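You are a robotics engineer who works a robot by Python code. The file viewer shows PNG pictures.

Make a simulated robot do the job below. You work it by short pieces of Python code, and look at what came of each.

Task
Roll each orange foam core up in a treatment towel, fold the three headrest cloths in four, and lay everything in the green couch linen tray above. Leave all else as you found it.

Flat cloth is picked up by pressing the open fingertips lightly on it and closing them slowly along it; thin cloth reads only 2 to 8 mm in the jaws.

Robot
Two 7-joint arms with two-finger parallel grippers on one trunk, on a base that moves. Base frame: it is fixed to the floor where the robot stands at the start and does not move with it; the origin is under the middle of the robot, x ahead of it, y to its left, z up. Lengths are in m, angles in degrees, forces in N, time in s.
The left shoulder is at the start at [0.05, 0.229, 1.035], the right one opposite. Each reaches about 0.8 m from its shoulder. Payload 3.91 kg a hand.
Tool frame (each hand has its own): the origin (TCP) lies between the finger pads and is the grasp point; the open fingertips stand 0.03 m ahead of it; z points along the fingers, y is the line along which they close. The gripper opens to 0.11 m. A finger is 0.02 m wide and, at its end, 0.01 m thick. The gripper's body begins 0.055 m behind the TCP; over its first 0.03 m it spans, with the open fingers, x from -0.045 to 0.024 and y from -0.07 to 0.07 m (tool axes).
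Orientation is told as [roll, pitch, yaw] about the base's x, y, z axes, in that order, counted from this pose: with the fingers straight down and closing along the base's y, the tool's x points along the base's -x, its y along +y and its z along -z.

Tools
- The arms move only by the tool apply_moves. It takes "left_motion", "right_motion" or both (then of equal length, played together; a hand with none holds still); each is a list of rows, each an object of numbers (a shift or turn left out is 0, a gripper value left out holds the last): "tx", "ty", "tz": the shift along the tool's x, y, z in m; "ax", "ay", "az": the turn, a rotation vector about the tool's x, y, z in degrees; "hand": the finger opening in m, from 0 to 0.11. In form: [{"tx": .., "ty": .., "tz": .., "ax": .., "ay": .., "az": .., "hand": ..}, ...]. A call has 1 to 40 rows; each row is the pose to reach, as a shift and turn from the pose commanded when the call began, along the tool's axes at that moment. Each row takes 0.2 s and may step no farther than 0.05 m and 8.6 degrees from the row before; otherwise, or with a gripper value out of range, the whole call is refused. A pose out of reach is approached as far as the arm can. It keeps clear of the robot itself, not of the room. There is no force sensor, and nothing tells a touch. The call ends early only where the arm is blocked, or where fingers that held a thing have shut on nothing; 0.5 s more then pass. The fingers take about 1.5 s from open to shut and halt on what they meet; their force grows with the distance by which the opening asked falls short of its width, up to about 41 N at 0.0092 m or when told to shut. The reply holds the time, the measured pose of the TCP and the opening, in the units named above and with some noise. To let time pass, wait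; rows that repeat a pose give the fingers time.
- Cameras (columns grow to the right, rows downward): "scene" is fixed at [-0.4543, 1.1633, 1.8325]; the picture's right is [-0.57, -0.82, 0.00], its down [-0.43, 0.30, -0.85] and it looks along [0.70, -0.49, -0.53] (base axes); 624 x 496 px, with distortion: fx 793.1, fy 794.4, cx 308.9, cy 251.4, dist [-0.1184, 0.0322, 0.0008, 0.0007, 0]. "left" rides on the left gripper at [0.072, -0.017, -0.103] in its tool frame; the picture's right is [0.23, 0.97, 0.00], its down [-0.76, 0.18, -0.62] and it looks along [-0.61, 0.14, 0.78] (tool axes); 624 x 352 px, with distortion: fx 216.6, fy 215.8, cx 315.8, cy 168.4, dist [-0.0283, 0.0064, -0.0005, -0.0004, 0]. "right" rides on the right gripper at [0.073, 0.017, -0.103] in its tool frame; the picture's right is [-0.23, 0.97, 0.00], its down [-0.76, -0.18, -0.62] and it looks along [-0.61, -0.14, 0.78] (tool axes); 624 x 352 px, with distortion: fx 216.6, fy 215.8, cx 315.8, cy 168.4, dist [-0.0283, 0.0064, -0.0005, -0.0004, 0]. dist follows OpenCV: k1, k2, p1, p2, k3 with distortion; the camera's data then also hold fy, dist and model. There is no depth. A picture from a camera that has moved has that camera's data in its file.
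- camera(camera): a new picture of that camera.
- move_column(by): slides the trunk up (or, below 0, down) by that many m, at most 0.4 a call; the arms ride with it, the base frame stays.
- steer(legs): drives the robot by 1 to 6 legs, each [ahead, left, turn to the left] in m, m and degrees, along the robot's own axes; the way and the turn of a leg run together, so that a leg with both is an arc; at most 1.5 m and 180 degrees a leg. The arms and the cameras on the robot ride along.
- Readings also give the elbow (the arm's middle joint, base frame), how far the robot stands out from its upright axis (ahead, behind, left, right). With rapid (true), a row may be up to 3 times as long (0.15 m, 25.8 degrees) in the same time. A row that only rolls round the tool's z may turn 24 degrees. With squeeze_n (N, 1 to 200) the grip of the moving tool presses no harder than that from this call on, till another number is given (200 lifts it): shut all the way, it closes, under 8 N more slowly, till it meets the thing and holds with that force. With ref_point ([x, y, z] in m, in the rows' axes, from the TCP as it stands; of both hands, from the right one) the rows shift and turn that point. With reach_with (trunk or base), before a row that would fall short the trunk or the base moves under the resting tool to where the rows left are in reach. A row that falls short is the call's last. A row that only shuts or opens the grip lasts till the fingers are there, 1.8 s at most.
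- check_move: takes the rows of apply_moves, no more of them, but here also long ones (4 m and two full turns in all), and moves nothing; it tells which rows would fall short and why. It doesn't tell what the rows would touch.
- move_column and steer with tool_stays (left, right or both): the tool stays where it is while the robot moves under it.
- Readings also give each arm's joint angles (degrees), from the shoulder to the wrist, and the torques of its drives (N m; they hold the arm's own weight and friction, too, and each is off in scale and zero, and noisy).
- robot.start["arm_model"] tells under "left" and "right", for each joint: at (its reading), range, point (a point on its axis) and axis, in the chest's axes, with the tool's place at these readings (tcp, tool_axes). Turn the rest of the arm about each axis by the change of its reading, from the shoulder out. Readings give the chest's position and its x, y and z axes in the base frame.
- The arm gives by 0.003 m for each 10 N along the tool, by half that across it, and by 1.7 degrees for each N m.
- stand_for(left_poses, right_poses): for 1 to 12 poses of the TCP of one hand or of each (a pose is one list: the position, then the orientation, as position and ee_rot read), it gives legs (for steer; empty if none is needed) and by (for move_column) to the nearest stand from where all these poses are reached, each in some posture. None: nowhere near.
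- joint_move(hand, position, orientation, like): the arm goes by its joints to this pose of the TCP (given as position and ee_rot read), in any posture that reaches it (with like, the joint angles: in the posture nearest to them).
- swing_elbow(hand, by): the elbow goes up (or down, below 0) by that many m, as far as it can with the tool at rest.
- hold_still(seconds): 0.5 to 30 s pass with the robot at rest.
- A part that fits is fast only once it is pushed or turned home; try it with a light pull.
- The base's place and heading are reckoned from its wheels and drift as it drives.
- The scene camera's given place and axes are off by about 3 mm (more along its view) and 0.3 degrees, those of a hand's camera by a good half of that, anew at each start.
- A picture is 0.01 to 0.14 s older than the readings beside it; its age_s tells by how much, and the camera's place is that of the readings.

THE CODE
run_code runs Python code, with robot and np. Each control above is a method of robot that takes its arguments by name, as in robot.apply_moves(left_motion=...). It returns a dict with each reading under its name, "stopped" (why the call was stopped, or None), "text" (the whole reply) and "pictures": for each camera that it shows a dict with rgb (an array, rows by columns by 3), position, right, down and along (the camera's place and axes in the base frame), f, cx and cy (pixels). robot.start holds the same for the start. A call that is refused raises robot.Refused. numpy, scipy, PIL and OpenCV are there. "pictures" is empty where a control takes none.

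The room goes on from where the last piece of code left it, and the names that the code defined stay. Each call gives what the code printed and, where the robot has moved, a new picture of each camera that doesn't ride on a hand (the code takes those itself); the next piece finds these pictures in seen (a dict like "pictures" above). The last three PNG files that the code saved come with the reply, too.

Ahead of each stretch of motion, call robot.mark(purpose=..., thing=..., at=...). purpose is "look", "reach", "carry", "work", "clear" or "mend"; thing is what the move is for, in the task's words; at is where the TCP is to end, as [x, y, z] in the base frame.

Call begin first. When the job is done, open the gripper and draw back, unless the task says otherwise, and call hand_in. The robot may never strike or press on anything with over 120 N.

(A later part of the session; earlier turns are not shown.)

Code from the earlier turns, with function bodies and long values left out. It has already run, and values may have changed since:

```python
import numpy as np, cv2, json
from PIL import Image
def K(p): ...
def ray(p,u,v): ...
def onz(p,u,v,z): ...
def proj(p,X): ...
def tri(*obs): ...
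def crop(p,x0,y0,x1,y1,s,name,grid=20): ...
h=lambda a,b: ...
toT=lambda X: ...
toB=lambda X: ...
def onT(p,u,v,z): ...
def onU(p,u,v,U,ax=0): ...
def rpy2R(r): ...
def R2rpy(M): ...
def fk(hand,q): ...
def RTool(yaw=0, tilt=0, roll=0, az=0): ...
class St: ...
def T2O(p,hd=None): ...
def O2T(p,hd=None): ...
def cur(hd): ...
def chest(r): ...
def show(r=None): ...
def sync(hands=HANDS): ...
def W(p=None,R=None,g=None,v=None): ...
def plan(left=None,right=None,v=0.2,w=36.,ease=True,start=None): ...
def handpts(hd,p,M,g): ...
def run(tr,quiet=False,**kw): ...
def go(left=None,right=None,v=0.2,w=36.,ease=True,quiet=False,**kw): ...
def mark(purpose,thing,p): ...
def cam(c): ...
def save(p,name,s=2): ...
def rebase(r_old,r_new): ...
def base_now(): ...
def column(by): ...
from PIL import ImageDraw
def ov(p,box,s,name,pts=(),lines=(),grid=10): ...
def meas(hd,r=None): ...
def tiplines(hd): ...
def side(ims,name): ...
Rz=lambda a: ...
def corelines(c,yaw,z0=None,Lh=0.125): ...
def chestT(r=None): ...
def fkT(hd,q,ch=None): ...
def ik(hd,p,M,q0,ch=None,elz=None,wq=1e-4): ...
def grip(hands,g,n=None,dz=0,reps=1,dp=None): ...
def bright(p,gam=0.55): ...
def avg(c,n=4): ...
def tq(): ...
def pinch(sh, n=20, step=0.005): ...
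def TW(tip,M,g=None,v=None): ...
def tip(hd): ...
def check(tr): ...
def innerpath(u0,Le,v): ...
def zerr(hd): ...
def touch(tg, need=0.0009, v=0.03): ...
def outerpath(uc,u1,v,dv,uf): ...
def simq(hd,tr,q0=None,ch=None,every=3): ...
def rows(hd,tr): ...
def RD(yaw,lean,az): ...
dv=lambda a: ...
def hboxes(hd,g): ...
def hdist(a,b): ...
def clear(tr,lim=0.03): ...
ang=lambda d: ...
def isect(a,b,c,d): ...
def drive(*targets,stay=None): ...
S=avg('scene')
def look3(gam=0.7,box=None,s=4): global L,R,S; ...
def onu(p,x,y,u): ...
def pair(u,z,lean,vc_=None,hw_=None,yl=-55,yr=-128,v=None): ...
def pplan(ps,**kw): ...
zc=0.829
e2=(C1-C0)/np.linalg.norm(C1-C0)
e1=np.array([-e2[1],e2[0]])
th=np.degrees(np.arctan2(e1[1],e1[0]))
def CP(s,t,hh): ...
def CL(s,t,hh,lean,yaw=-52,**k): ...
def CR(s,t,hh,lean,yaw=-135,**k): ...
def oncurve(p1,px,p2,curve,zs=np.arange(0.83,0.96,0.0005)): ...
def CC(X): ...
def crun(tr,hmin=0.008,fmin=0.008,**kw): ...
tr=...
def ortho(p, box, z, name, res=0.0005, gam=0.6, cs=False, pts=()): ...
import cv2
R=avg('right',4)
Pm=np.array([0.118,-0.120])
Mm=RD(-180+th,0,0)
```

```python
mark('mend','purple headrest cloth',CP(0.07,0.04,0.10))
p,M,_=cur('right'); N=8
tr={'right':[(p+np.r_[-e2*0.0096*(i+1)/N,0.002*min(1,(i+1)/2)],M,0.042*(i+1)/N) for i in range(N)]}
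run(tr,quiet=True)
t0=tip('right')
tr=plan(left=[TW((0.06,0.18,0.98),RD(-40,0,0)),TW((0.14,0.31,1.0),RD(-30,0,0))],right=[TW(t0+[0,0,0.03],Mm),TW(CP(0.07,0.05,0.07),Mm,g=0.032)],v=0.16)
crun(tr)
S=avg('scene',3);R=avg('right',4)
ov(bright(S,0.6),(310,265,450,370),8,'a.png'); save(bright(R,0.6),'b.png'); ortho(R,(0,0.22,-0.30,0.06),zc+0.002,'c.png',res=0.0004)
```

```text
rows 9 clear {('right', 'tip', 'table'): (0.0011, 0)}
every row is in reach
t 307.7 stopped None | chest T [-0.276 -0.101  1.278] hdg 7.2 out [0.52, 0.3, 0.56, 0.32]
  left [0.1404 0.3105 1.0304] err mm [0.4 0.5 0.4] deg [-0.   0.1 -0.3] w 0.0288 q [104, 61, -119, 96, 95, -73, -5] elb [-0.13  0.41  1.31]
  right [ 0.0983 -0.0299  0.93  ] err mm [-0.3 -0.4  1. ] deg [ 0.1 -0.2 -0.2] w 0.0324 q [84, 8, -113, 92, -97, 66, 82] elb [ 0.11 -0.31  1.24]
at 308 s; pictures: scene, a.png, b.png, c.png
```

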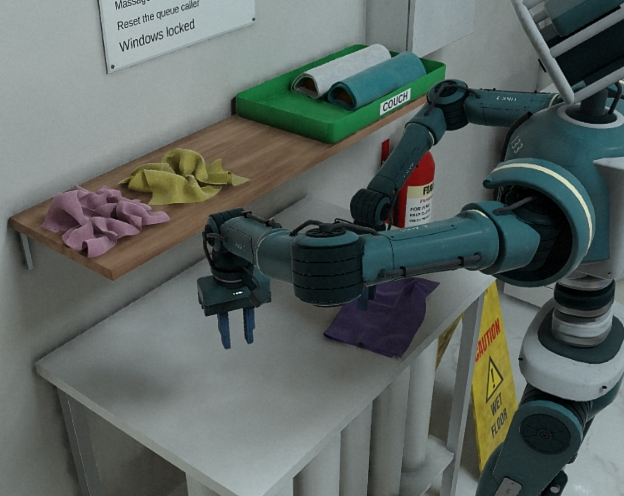

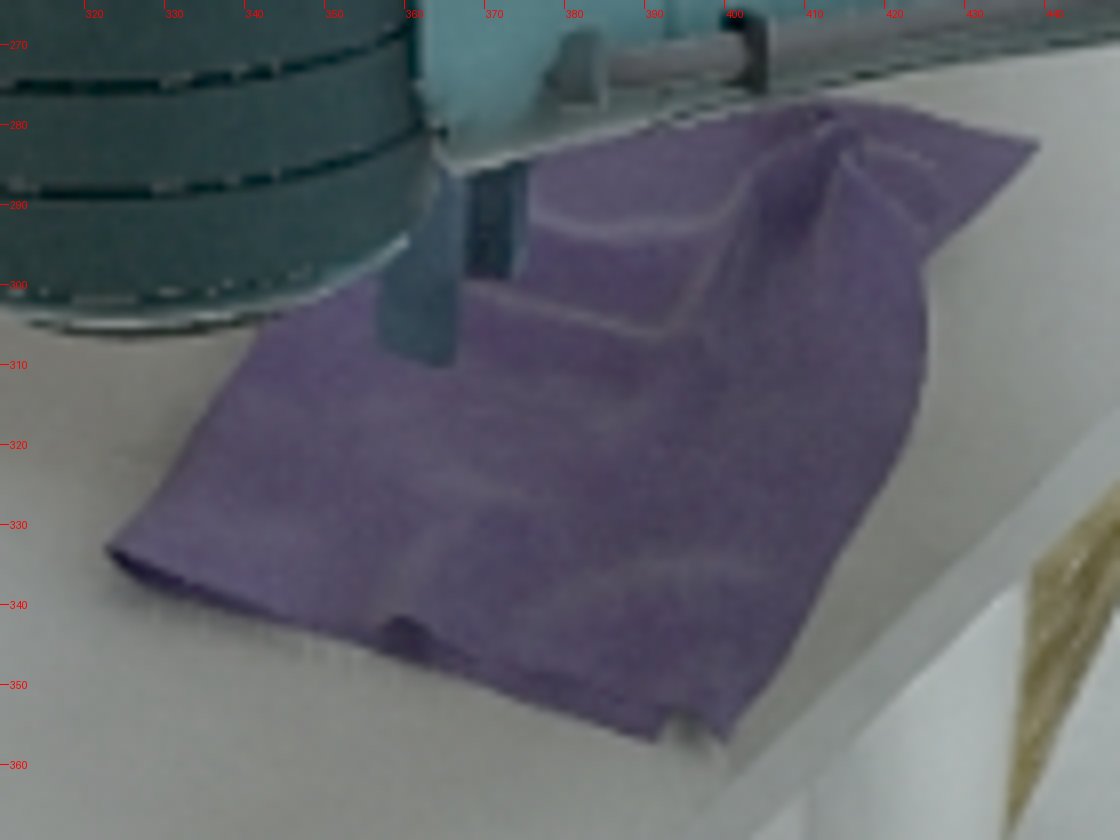

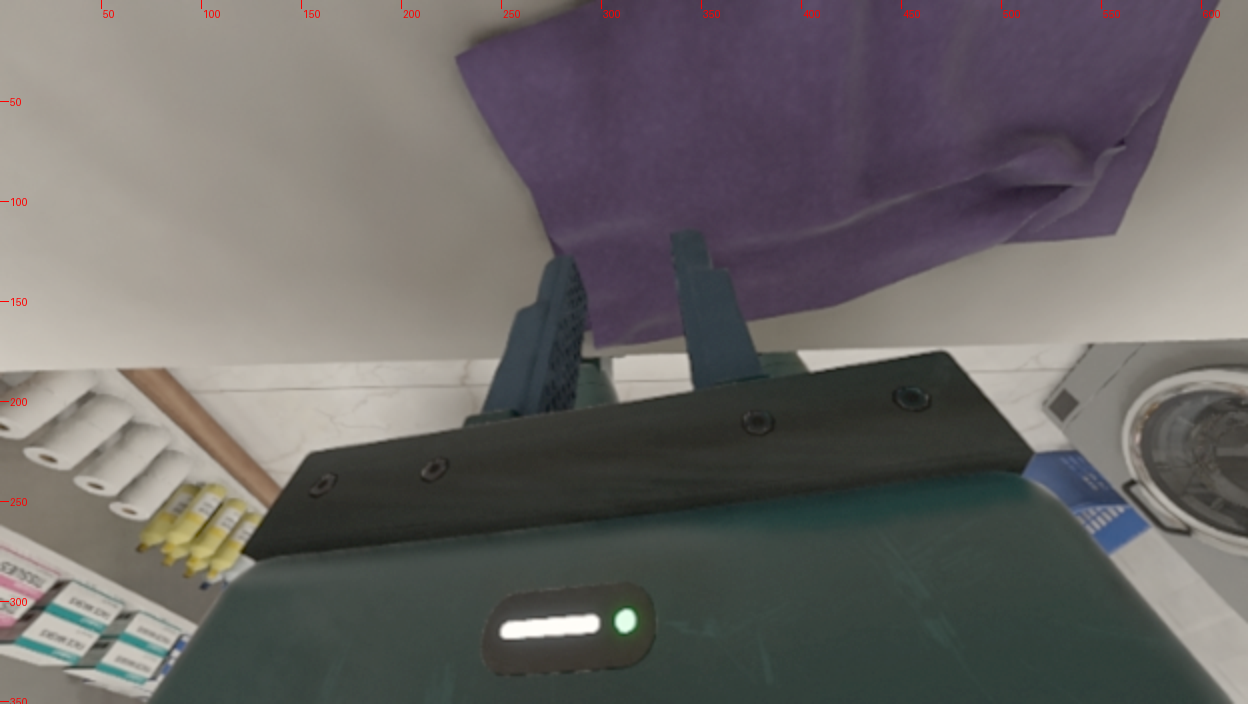

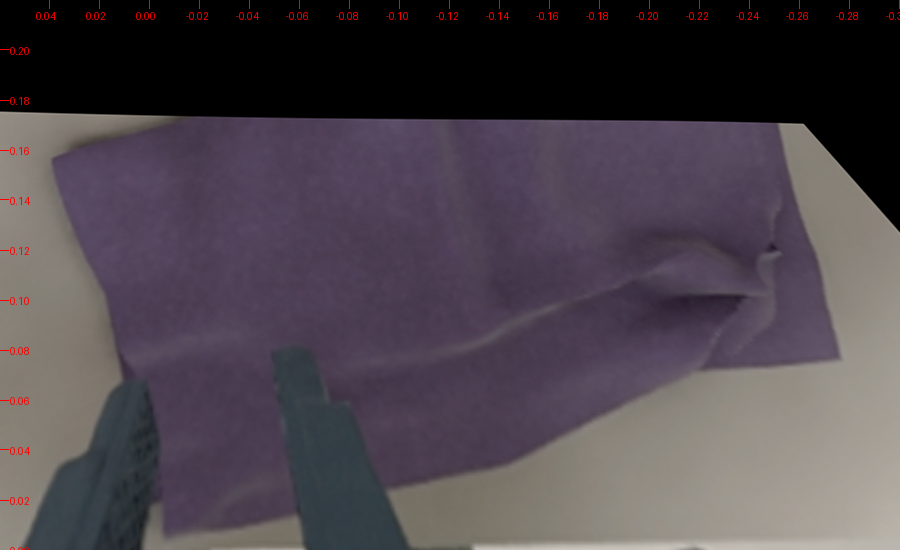

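```python
Eb=np.array([0.085,0.0145])   # lower layer's edge, right camera
def ET(t,z): return np.r_[Eb+t*e2,z]
azin=th-90    # inward direction (into the cloth)
def MR(roll): return RD(-180+th,roll,azin+180)   # roll>0: fingers lean outward -> inner finger lower
for r_ in (4,-1.8):
    M=MR(r_); print(r_,[round(float((M@np.array([0,k*0.019,0]))[2]),4) for k in(-1,1)],[round(float((M@np.array([0,k,0]))[:2]@e2),2) for k in(-1,1)])
mark('reach','purple headrest cloth',ET(0.025,0.853))
crun(plan(right=[TW(ET(0.013,0.845),MR(4),g=0.028),TW(ET(0.013,0.8262),MR(4),v=0.03)],v=0.12),quiet=True)
print(round(zerr('right')*1000,1),meas('right')[0])
R=avg('right',3); ov(bright(R,0.6),(230,60,400,200),7,'a.png'); S=avg('scene',3); ov(bright(S,0.6),(330,305,410,365),12,'b.png')
```

```text
4 [0.0013, -0.0013] [-1.0, 1.0]
-1.8 [-0.0006, 0.0006] [-1.0, 1.0]
rows 7 clear {('right', 'tip', 'table'): (-0.0045, 6), ('right', 'fing', 'table'): (0.025, 6)}
every row is in reach
1.0 [ 0.0887 -0.001   0.8571]
at 309 s; pictures: scene, a.png, b.png
```

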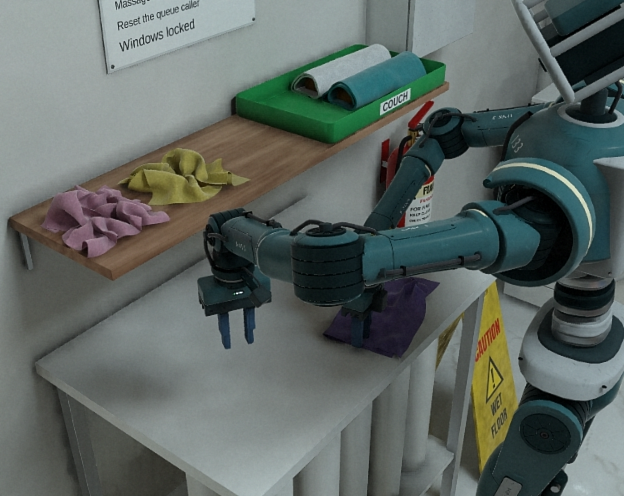

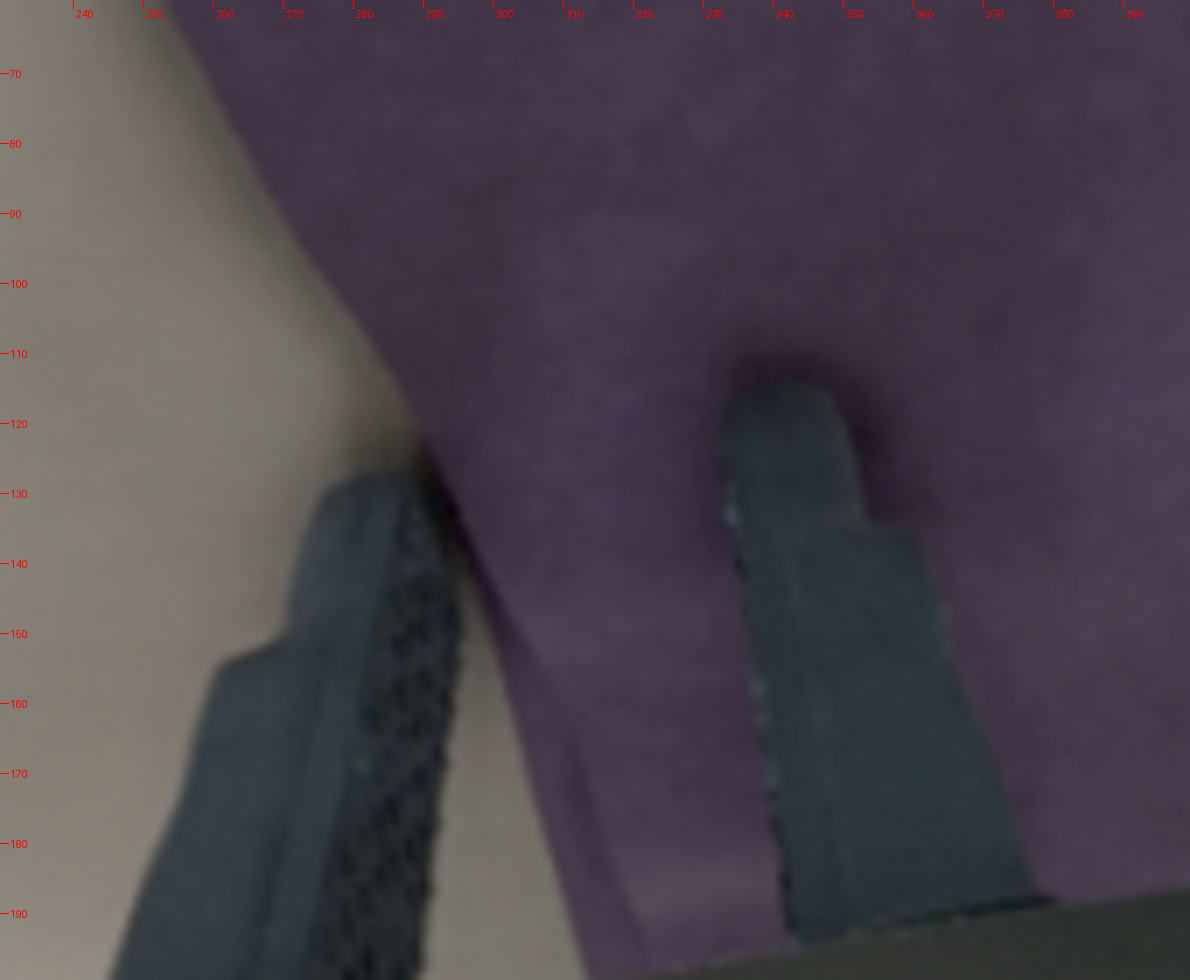

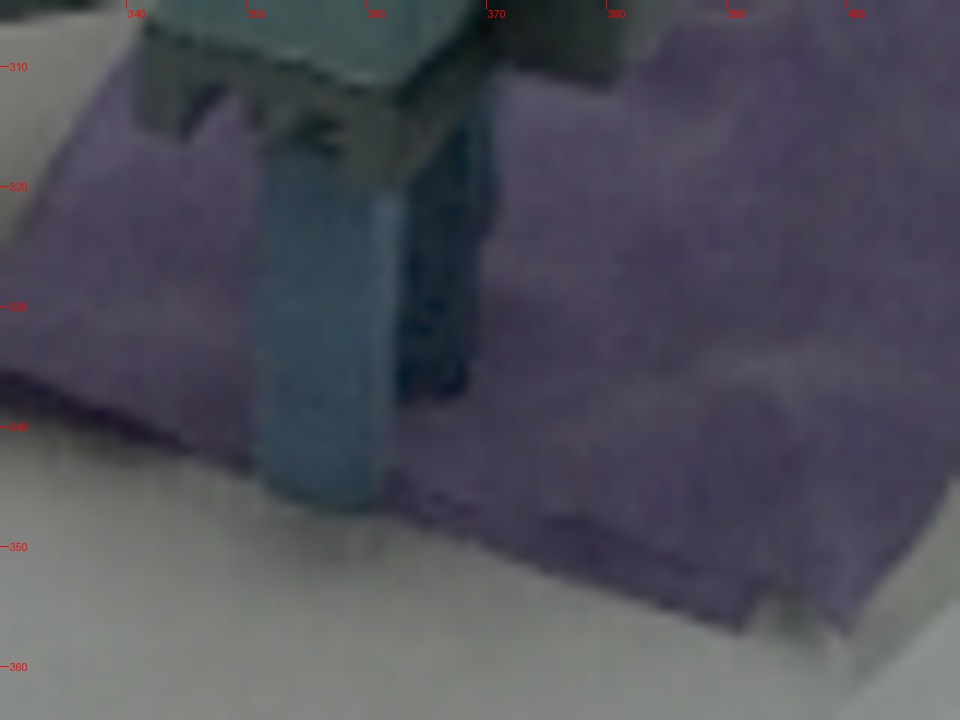

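```python
mark('work','purple headrest cloth',ET(0.027,0.853))
go(right=[TW(ET(0.014,0.8250),MR(4),v=0.02),TW(ET(0.027,0.8250),MR(4),v=0.03)],quiet=True)
print(round(zerr('right')*1000,1),meas('right')[0])
R=avg('right',3); ov(bright(R,0.5),(230,60,400,200),7,'a.png'); S=avg('scene',3); ov(bright(S,0.6),(330,305,410,365),12,'b.png')
```

```text
2.1 [ 0.0914 -0.0141  0.857 ]
at 311 s; pictures: scene, a.png, b.png
```

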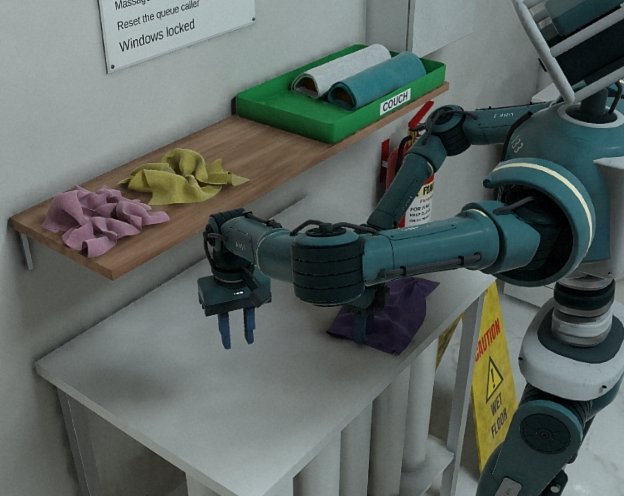

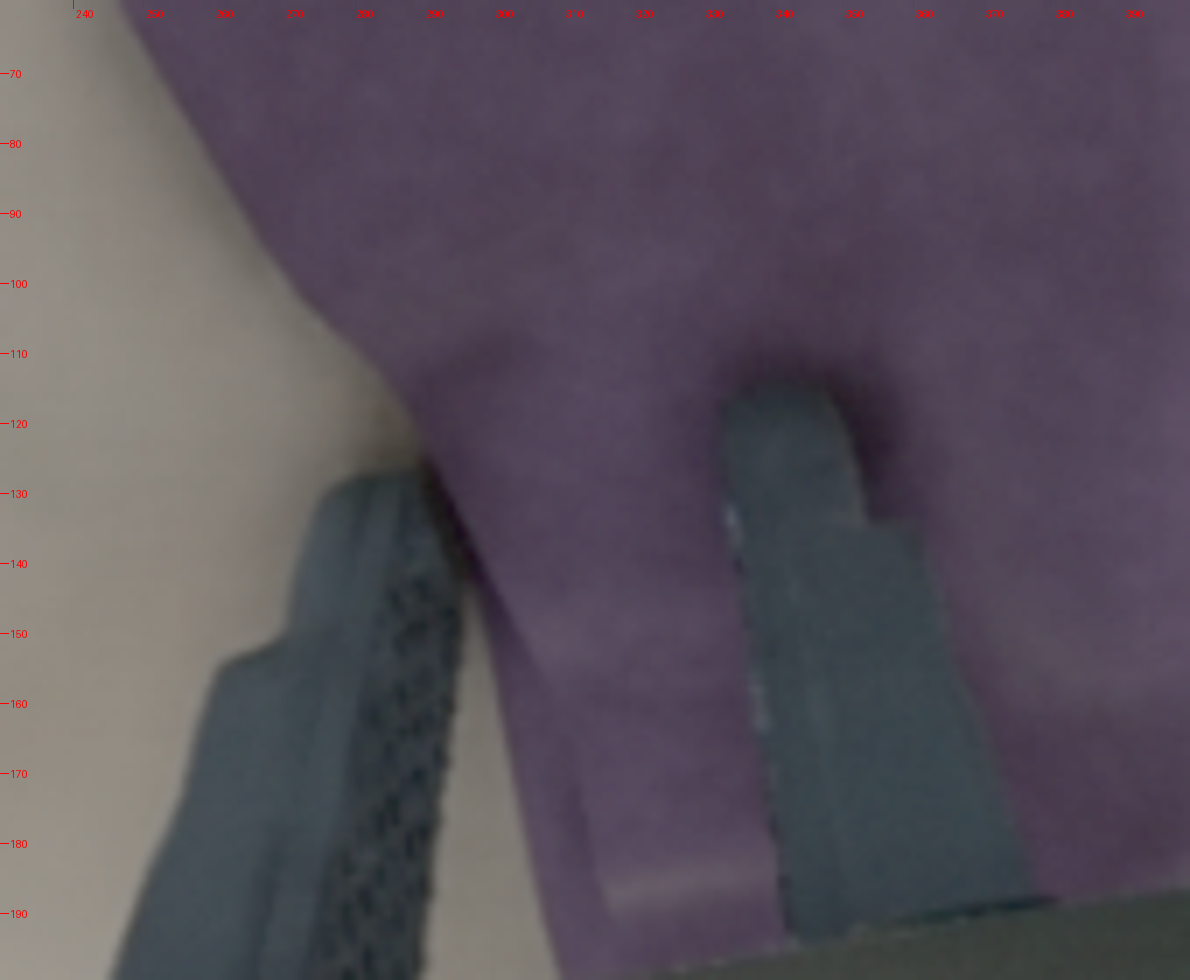

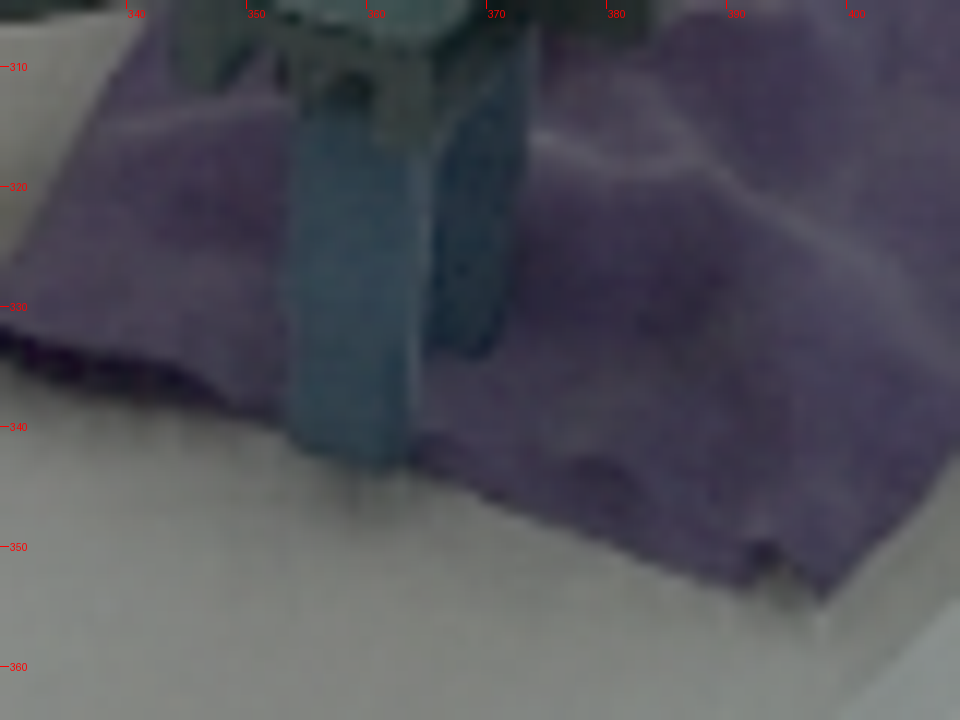

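```python
Eb=Eb+0.013*e2
go(right=[TW(ET(0.016,0.8315),MR(1.5),g=0.032,v=0.03),TW(ET(0.0185,0.8305),MR(-1.2),g=0.036,v=0.03),TW(ET(0.0185,0.8215),MR(-1.2),v=0.03)],quiet=True)
print(round(zerr('right')*1000,1),meas('right')[0])
R=avg('right',3); ov(bright(R,0.5),(230,60,400,200),5,'b.png')
pinch({'right':np.r_[e2*0.017,0]},n=20,step=0.004)
R=avg('right',3); ov(bright(R,0.5),(200,20,420,200),5,'a.png'); S=avg('scene',3); ov(bright(S,0.6),(320,290,420,365),10,'c.png')
```

```text
4.0 [ 0.0925 -0.0161  0.8555]
t 314.2 stopped None | chest T [-0.277 -0.101  1.278] hdg 7.2 out [0.52, 0.3, 0.56, 0.3]
  left [0.1398 0.3101 1.0298] err mm [-0.2  0.1 -0.2] deg [ 0.   0.  -0.3] w 0.0288 q [104, 61, -119, 96, 95, -72, -5] elb [-0.13  0.41  1.31]
  right [ 0.0954 -0.0312  0.8555] err mm [0.2 1.1 4. ] deg [ 0.4 -0.5  0.2] w 0.0022 q [76, 4, -118, 83, -102, 61, 80] elb [ 0.1  -0.29  1.2 ]
at 314 s; pictures: scene, b.png, a.png, c.png
```

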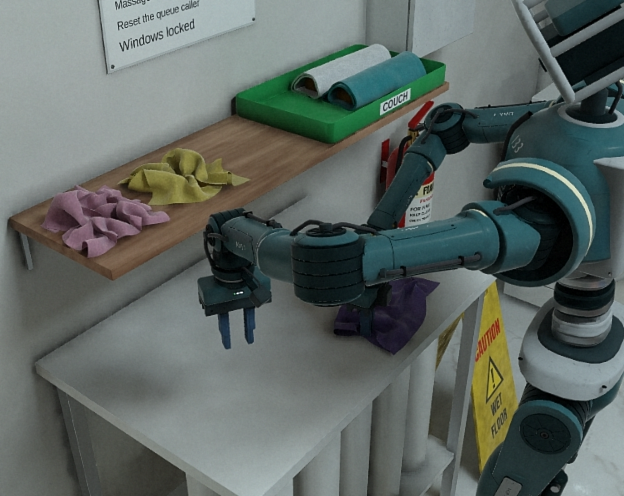

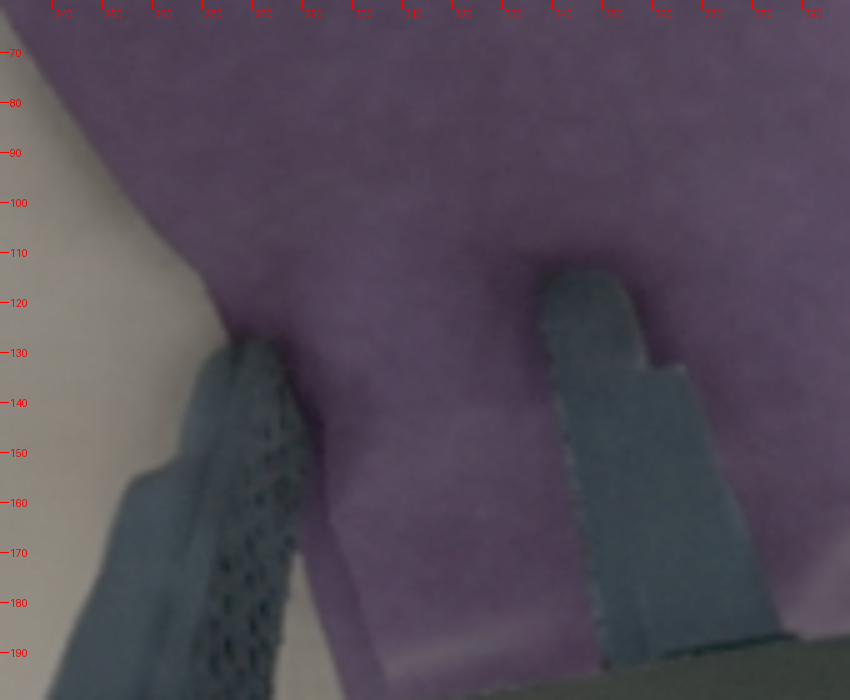

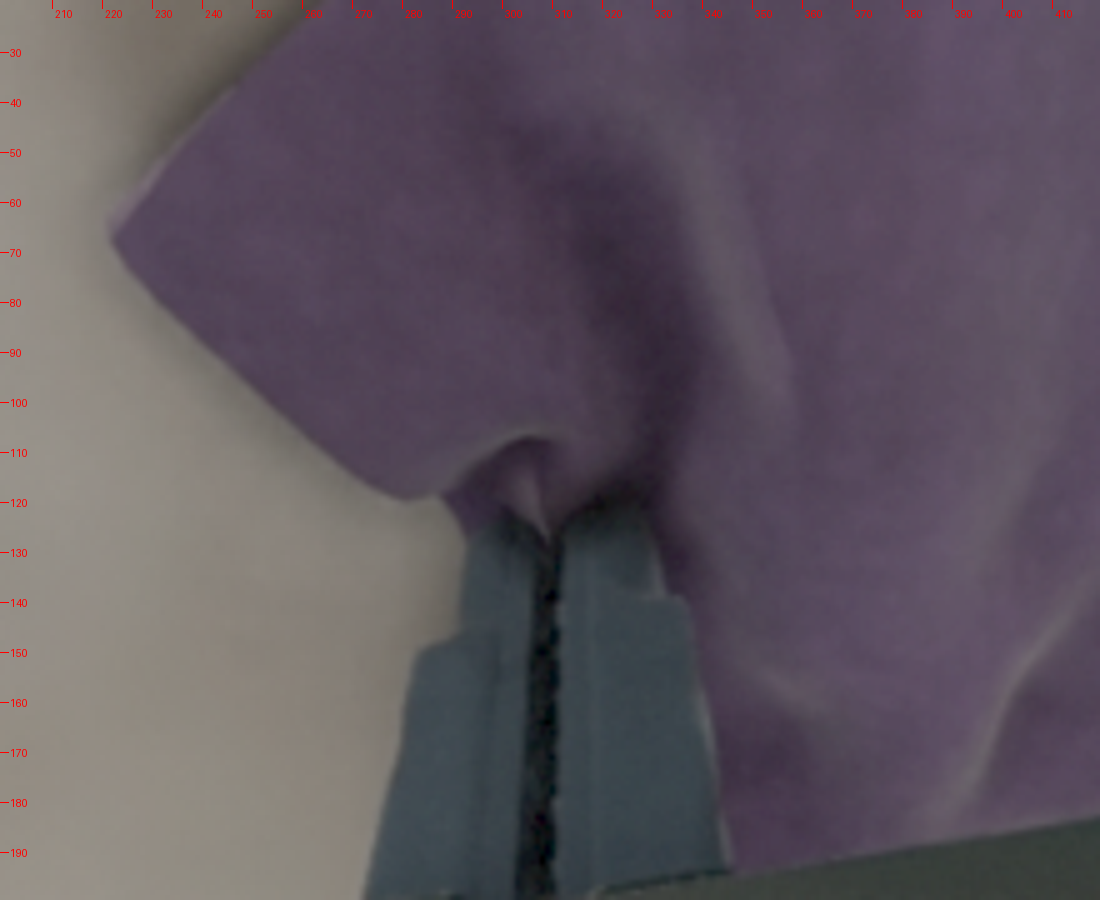

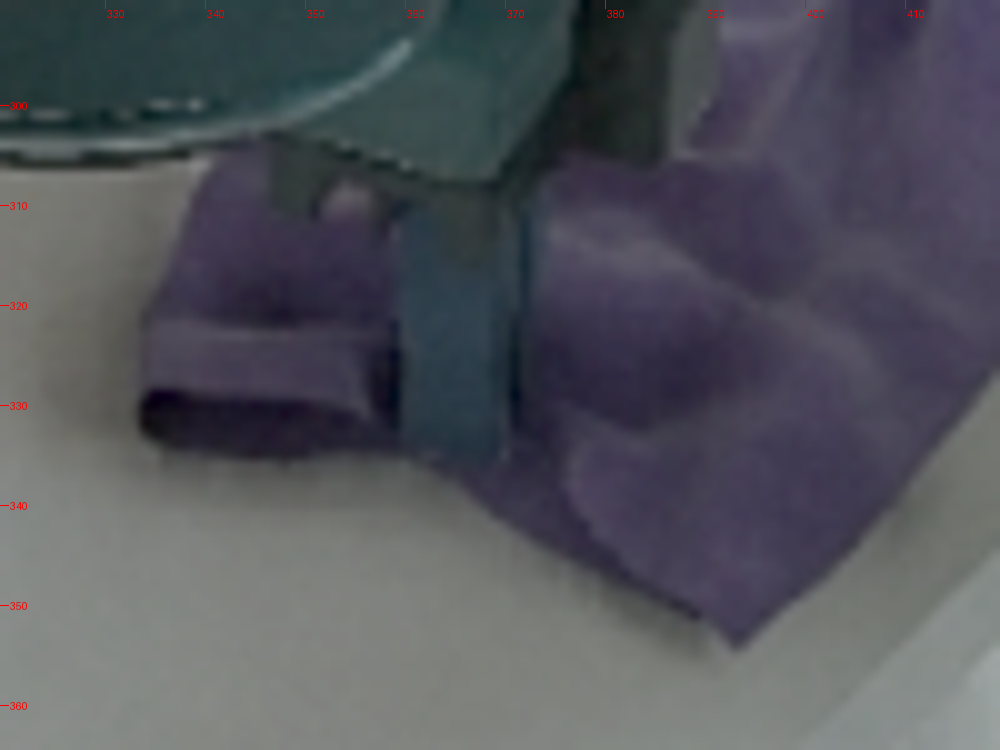

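```python
t0=tip('right'); print(t0)
mark('work','purple headrest cloth',t0+np.r_[e2*0.015,0.10])
crun(plan(right=[TW(t0+[0,0,0.015],Mm,v=0.04),TW(t0+np.r_[e2*0.015,0.07],Mm,v=0.08)]))
R=avg('right',3); save(bright(R,0.55),'a.png'); S=avg('scene',3); ov(bright(S,0.6),(320,270,440,365),9,'c.png'); L=avg('left',3); ov(bright(L,0.6),(60,40,320,240),4,'b.png')
```

```text
[ 0.0953 -0.0329  0.8215]
rows 7 clear {('right', 'tip', 'table'): (-0.0048, 0), ('right', 'fing', 'table'): (0.0251, 0)}
every row is in reach
t 316.1 stopped None | chest T [-0.276 -0.101  1.278] hdg 7.2 out [0.52, 0.3, 0.56, 0.33]
  left [0.1401 0.31   1.0298] err mm [ 0.1  0.  -0.2] deg [ 0.   0.  -0.3] w 0.0288 q [104, 61, -119, 96, 95, -72, -5] elb [-0.13  0.41  1.31]
  right [ 0.0993 -0.0481  0.9222] err mm [ 0.8 -0.5  0.7] deg [ 0.3 -0.3 -0.1] w 0.0022 q [85, 10, -115, 94, -98, 64, 82] elb [ 0.11 -0.32  1.24]
at 316 s; pictures: scene, a.png, c.png, b.png
```

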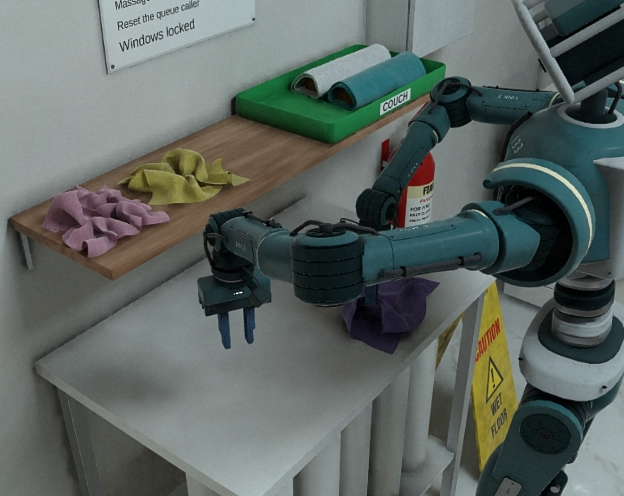

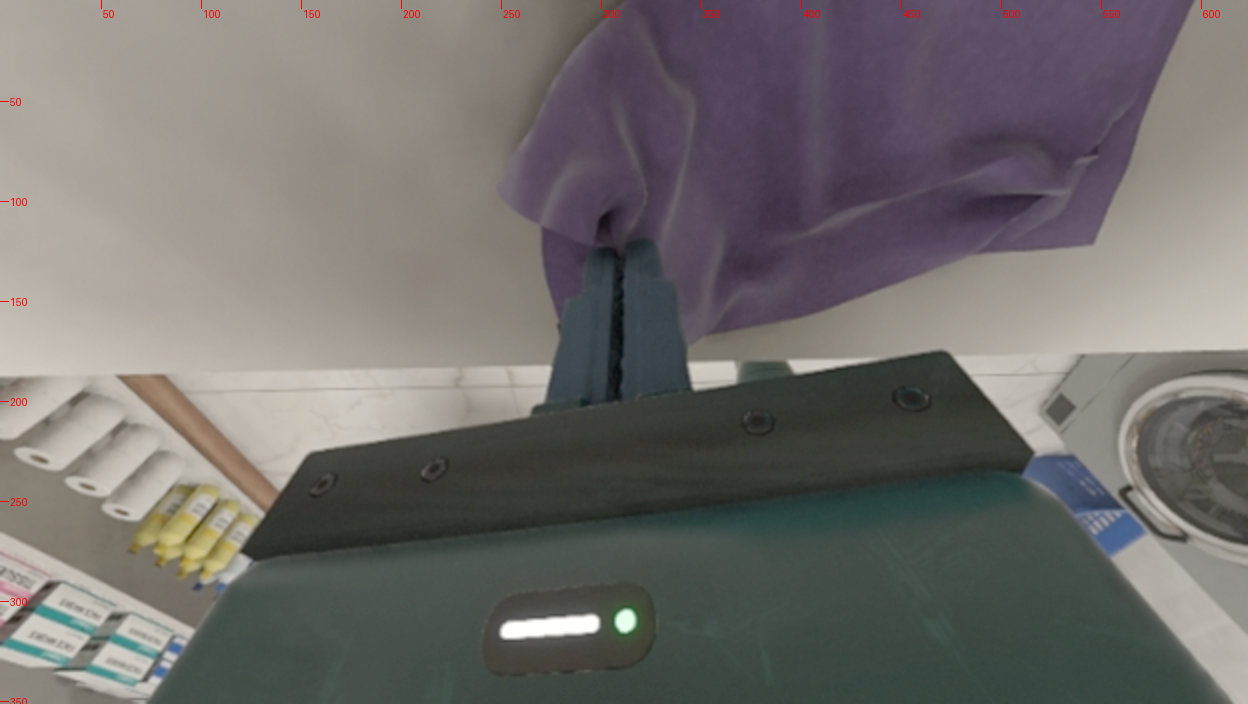

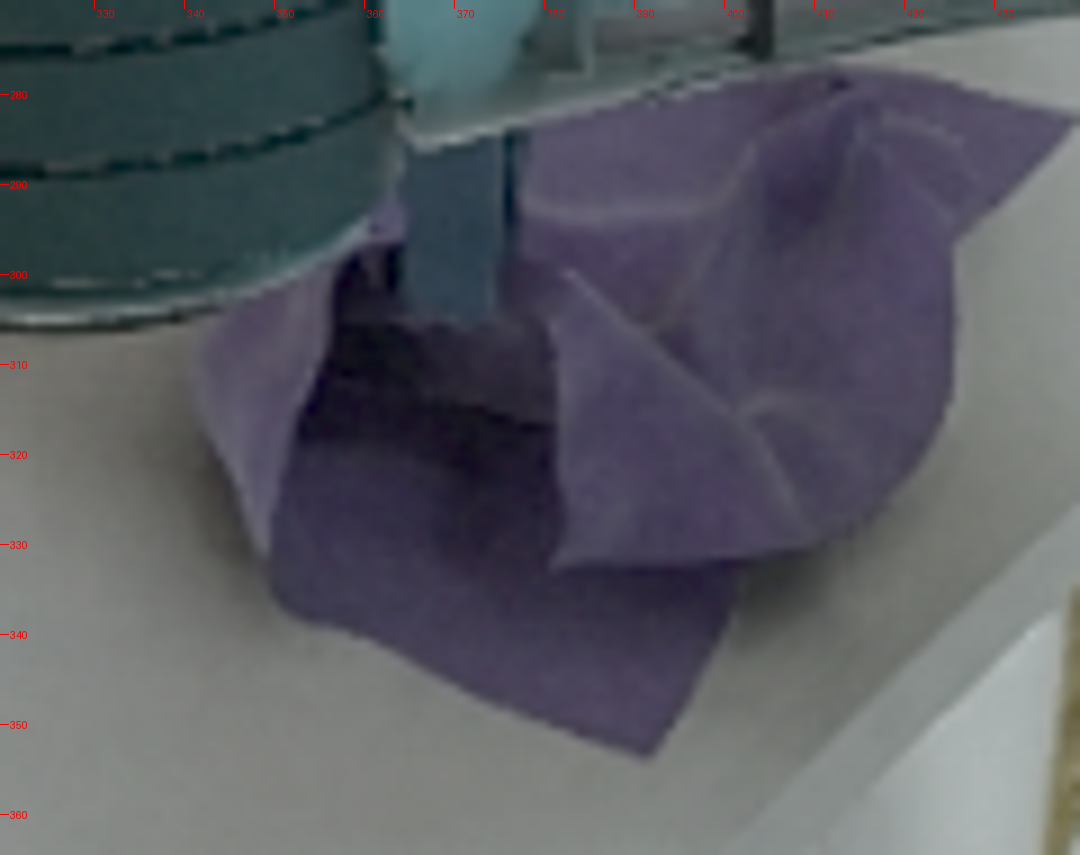

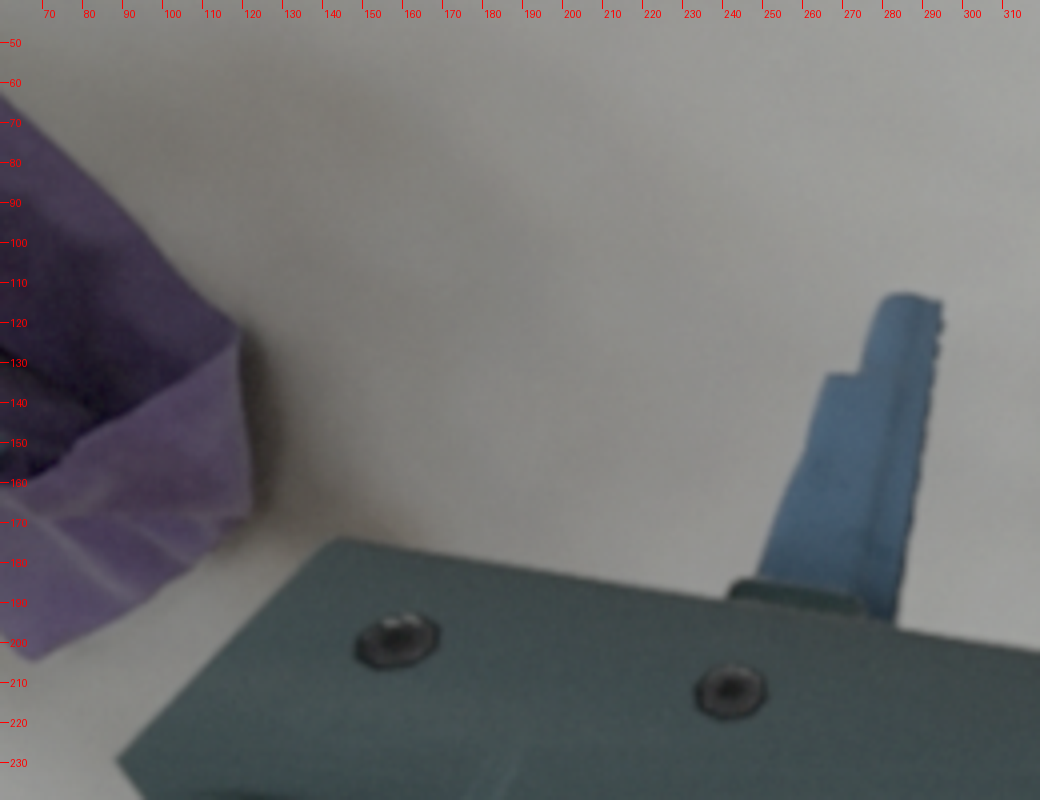

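```python
t1=tip('right')
mark('mend','purple headrest cloth',t1+[0.02,0.03,-0.02])
a_=lambda ds,dt,z:np.r_[t1[:2]+ds*e1+dt*e2,z]
crun(plan(right=[TW(a_(0.0,-0.012,0.872),Mm),TW(a_(0.014,-0.022,0.848),Mm),TW(a_(0.024,-0.028,0.833),Mm)],v=0.06))
R=avg('right',3); save(bright(R,0.55),'a.png'); S=avg('scene',3); ov(bright(S,0.6),(320,270,440,365),9,'c.png')
```

```text
rows 7 clear {('right', 'tip', 'table'): (0.004, 6)}
every row is in reach
t 318.1 stopped None | chest T [-0.276 -0.101  1.278] hdg 7.2 out [0.52, 0.3, 0.56, 0.3]
  left [0.1401 0.3101 1.0297] err mm [ 0.1  0.1 -0.3] deg [ 0.   0.  -0.3] w 0.0288 q [104, 61, -119, 96, 95, -72, -5] elb [-0.13  0.41  1.31]
  right [ 0.1156 -0.015   0.8638] err mm [-0.4  0.1  0.8] deg [ 0.4 -0.2  0. ] w 0.0022 q [77, 2, -116, 77, -99, 61, 75] elb [ 0.1  -0.28  1.2 ]
at 318 s; pictures: scene, a.png, c.png
```

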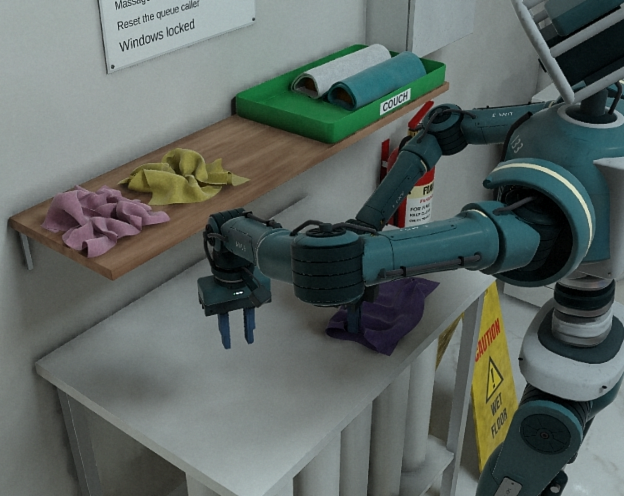

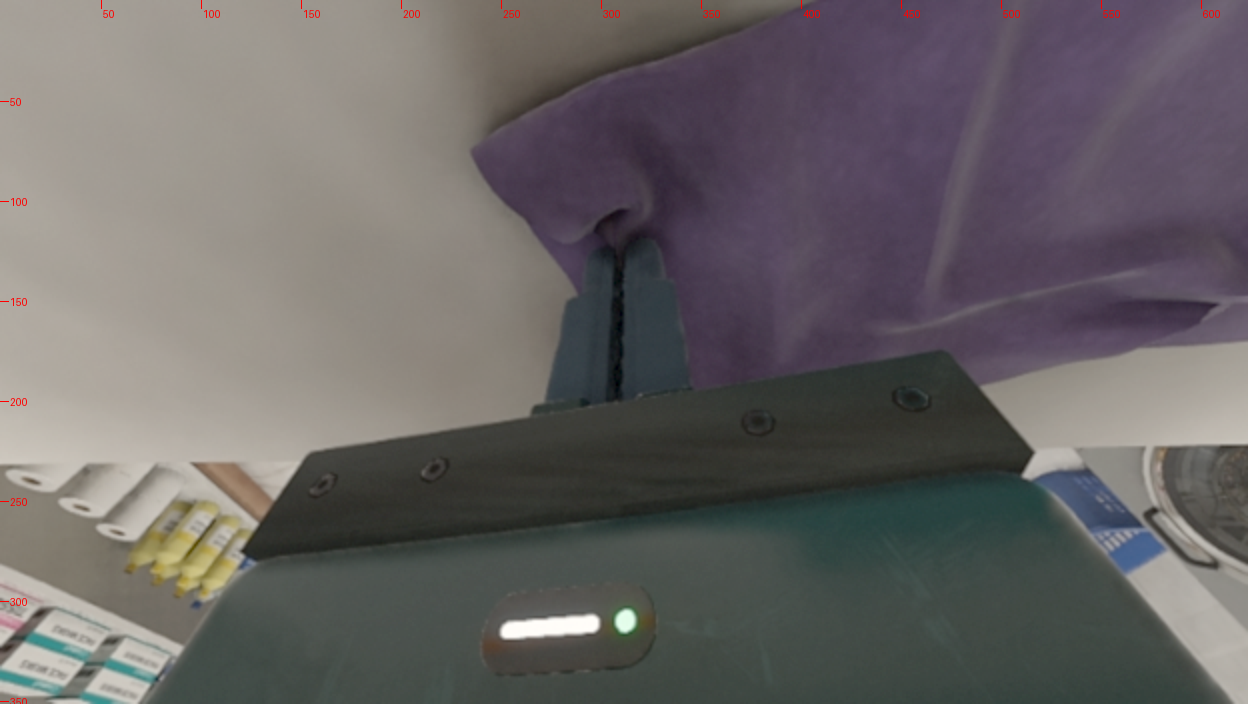

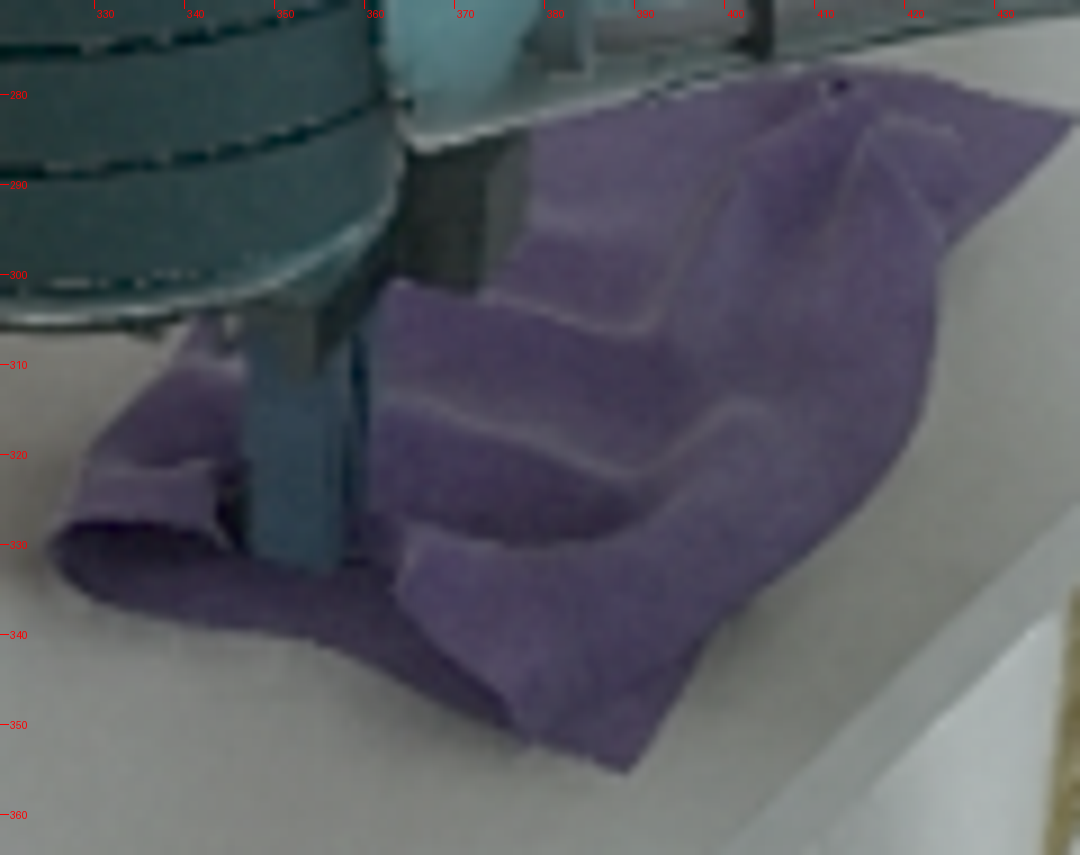

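```python
t1=tip('right')
mark('clear','purple headrest cloth',CP(0.145,0.15,0.09))
Ml=RD(th,0,0)
tr=plan(left=[W(),TW((0.11,0.24,0.98),RD(-18,0,0)),TW((0.05,0.10,0.94),RD(0,0,0)),TW(CP(-0.005,0.075,0.085),Ml,g=0.032)],
        right=[TW(a_(0,-0.012,0.833),Mm,g=0.024,v=0.04),TW(a_(0.005,-0.012,0.875),Mm,g=0.028),TW(CP(0.125,0.10,0.075),Mm),TW(CP(0.145,0.15,0.065),Mm,g=0.03)],v=0.16)
crun(tr)
S=avg('scene',3);R=avg('right',4);L=avg('left',4)
ortho(R,(0,0.26,-0.31,0.06),zc+0.002,'a.png',res=0.0004);ortho(L,(0,0.26,-0.31,0.06),zc+0.002,'b.png',res=0.0004);save(bright(L,0.6),'c.png')
```

```text
rows 16 clear {('right', 'tip', 'table'): (0.004, 0), 'hands': (0.0258, 10)}
every row is in reach
t 321.7 stopped None | chest T [-0.276 -0.101  1.278] hdg 7.2 out [0.58, 0.3, 0.33, 0.38]
  left [ 0.0302 -0.07    0.9437] err mm [-0.3 -0.2 -0.3] deg [ 0.2  0.2 -0.3] w 0.0317 q [85, 11, -113, 111, 76, -70, 108] elb [0.04 0.21 1.24]
  right [ 0.1934 -0.112   0.9247] err mm [ 0.3 -0.8  0.7] deg [ 0.3 -0.3  0. ] w 0.0288 q [84, 19, -113, 83, -92, 64, 60] elb [ 0.11 -0.37  1.24]
at 322 s; pictures: scene, a.png, b.png, c.png
```

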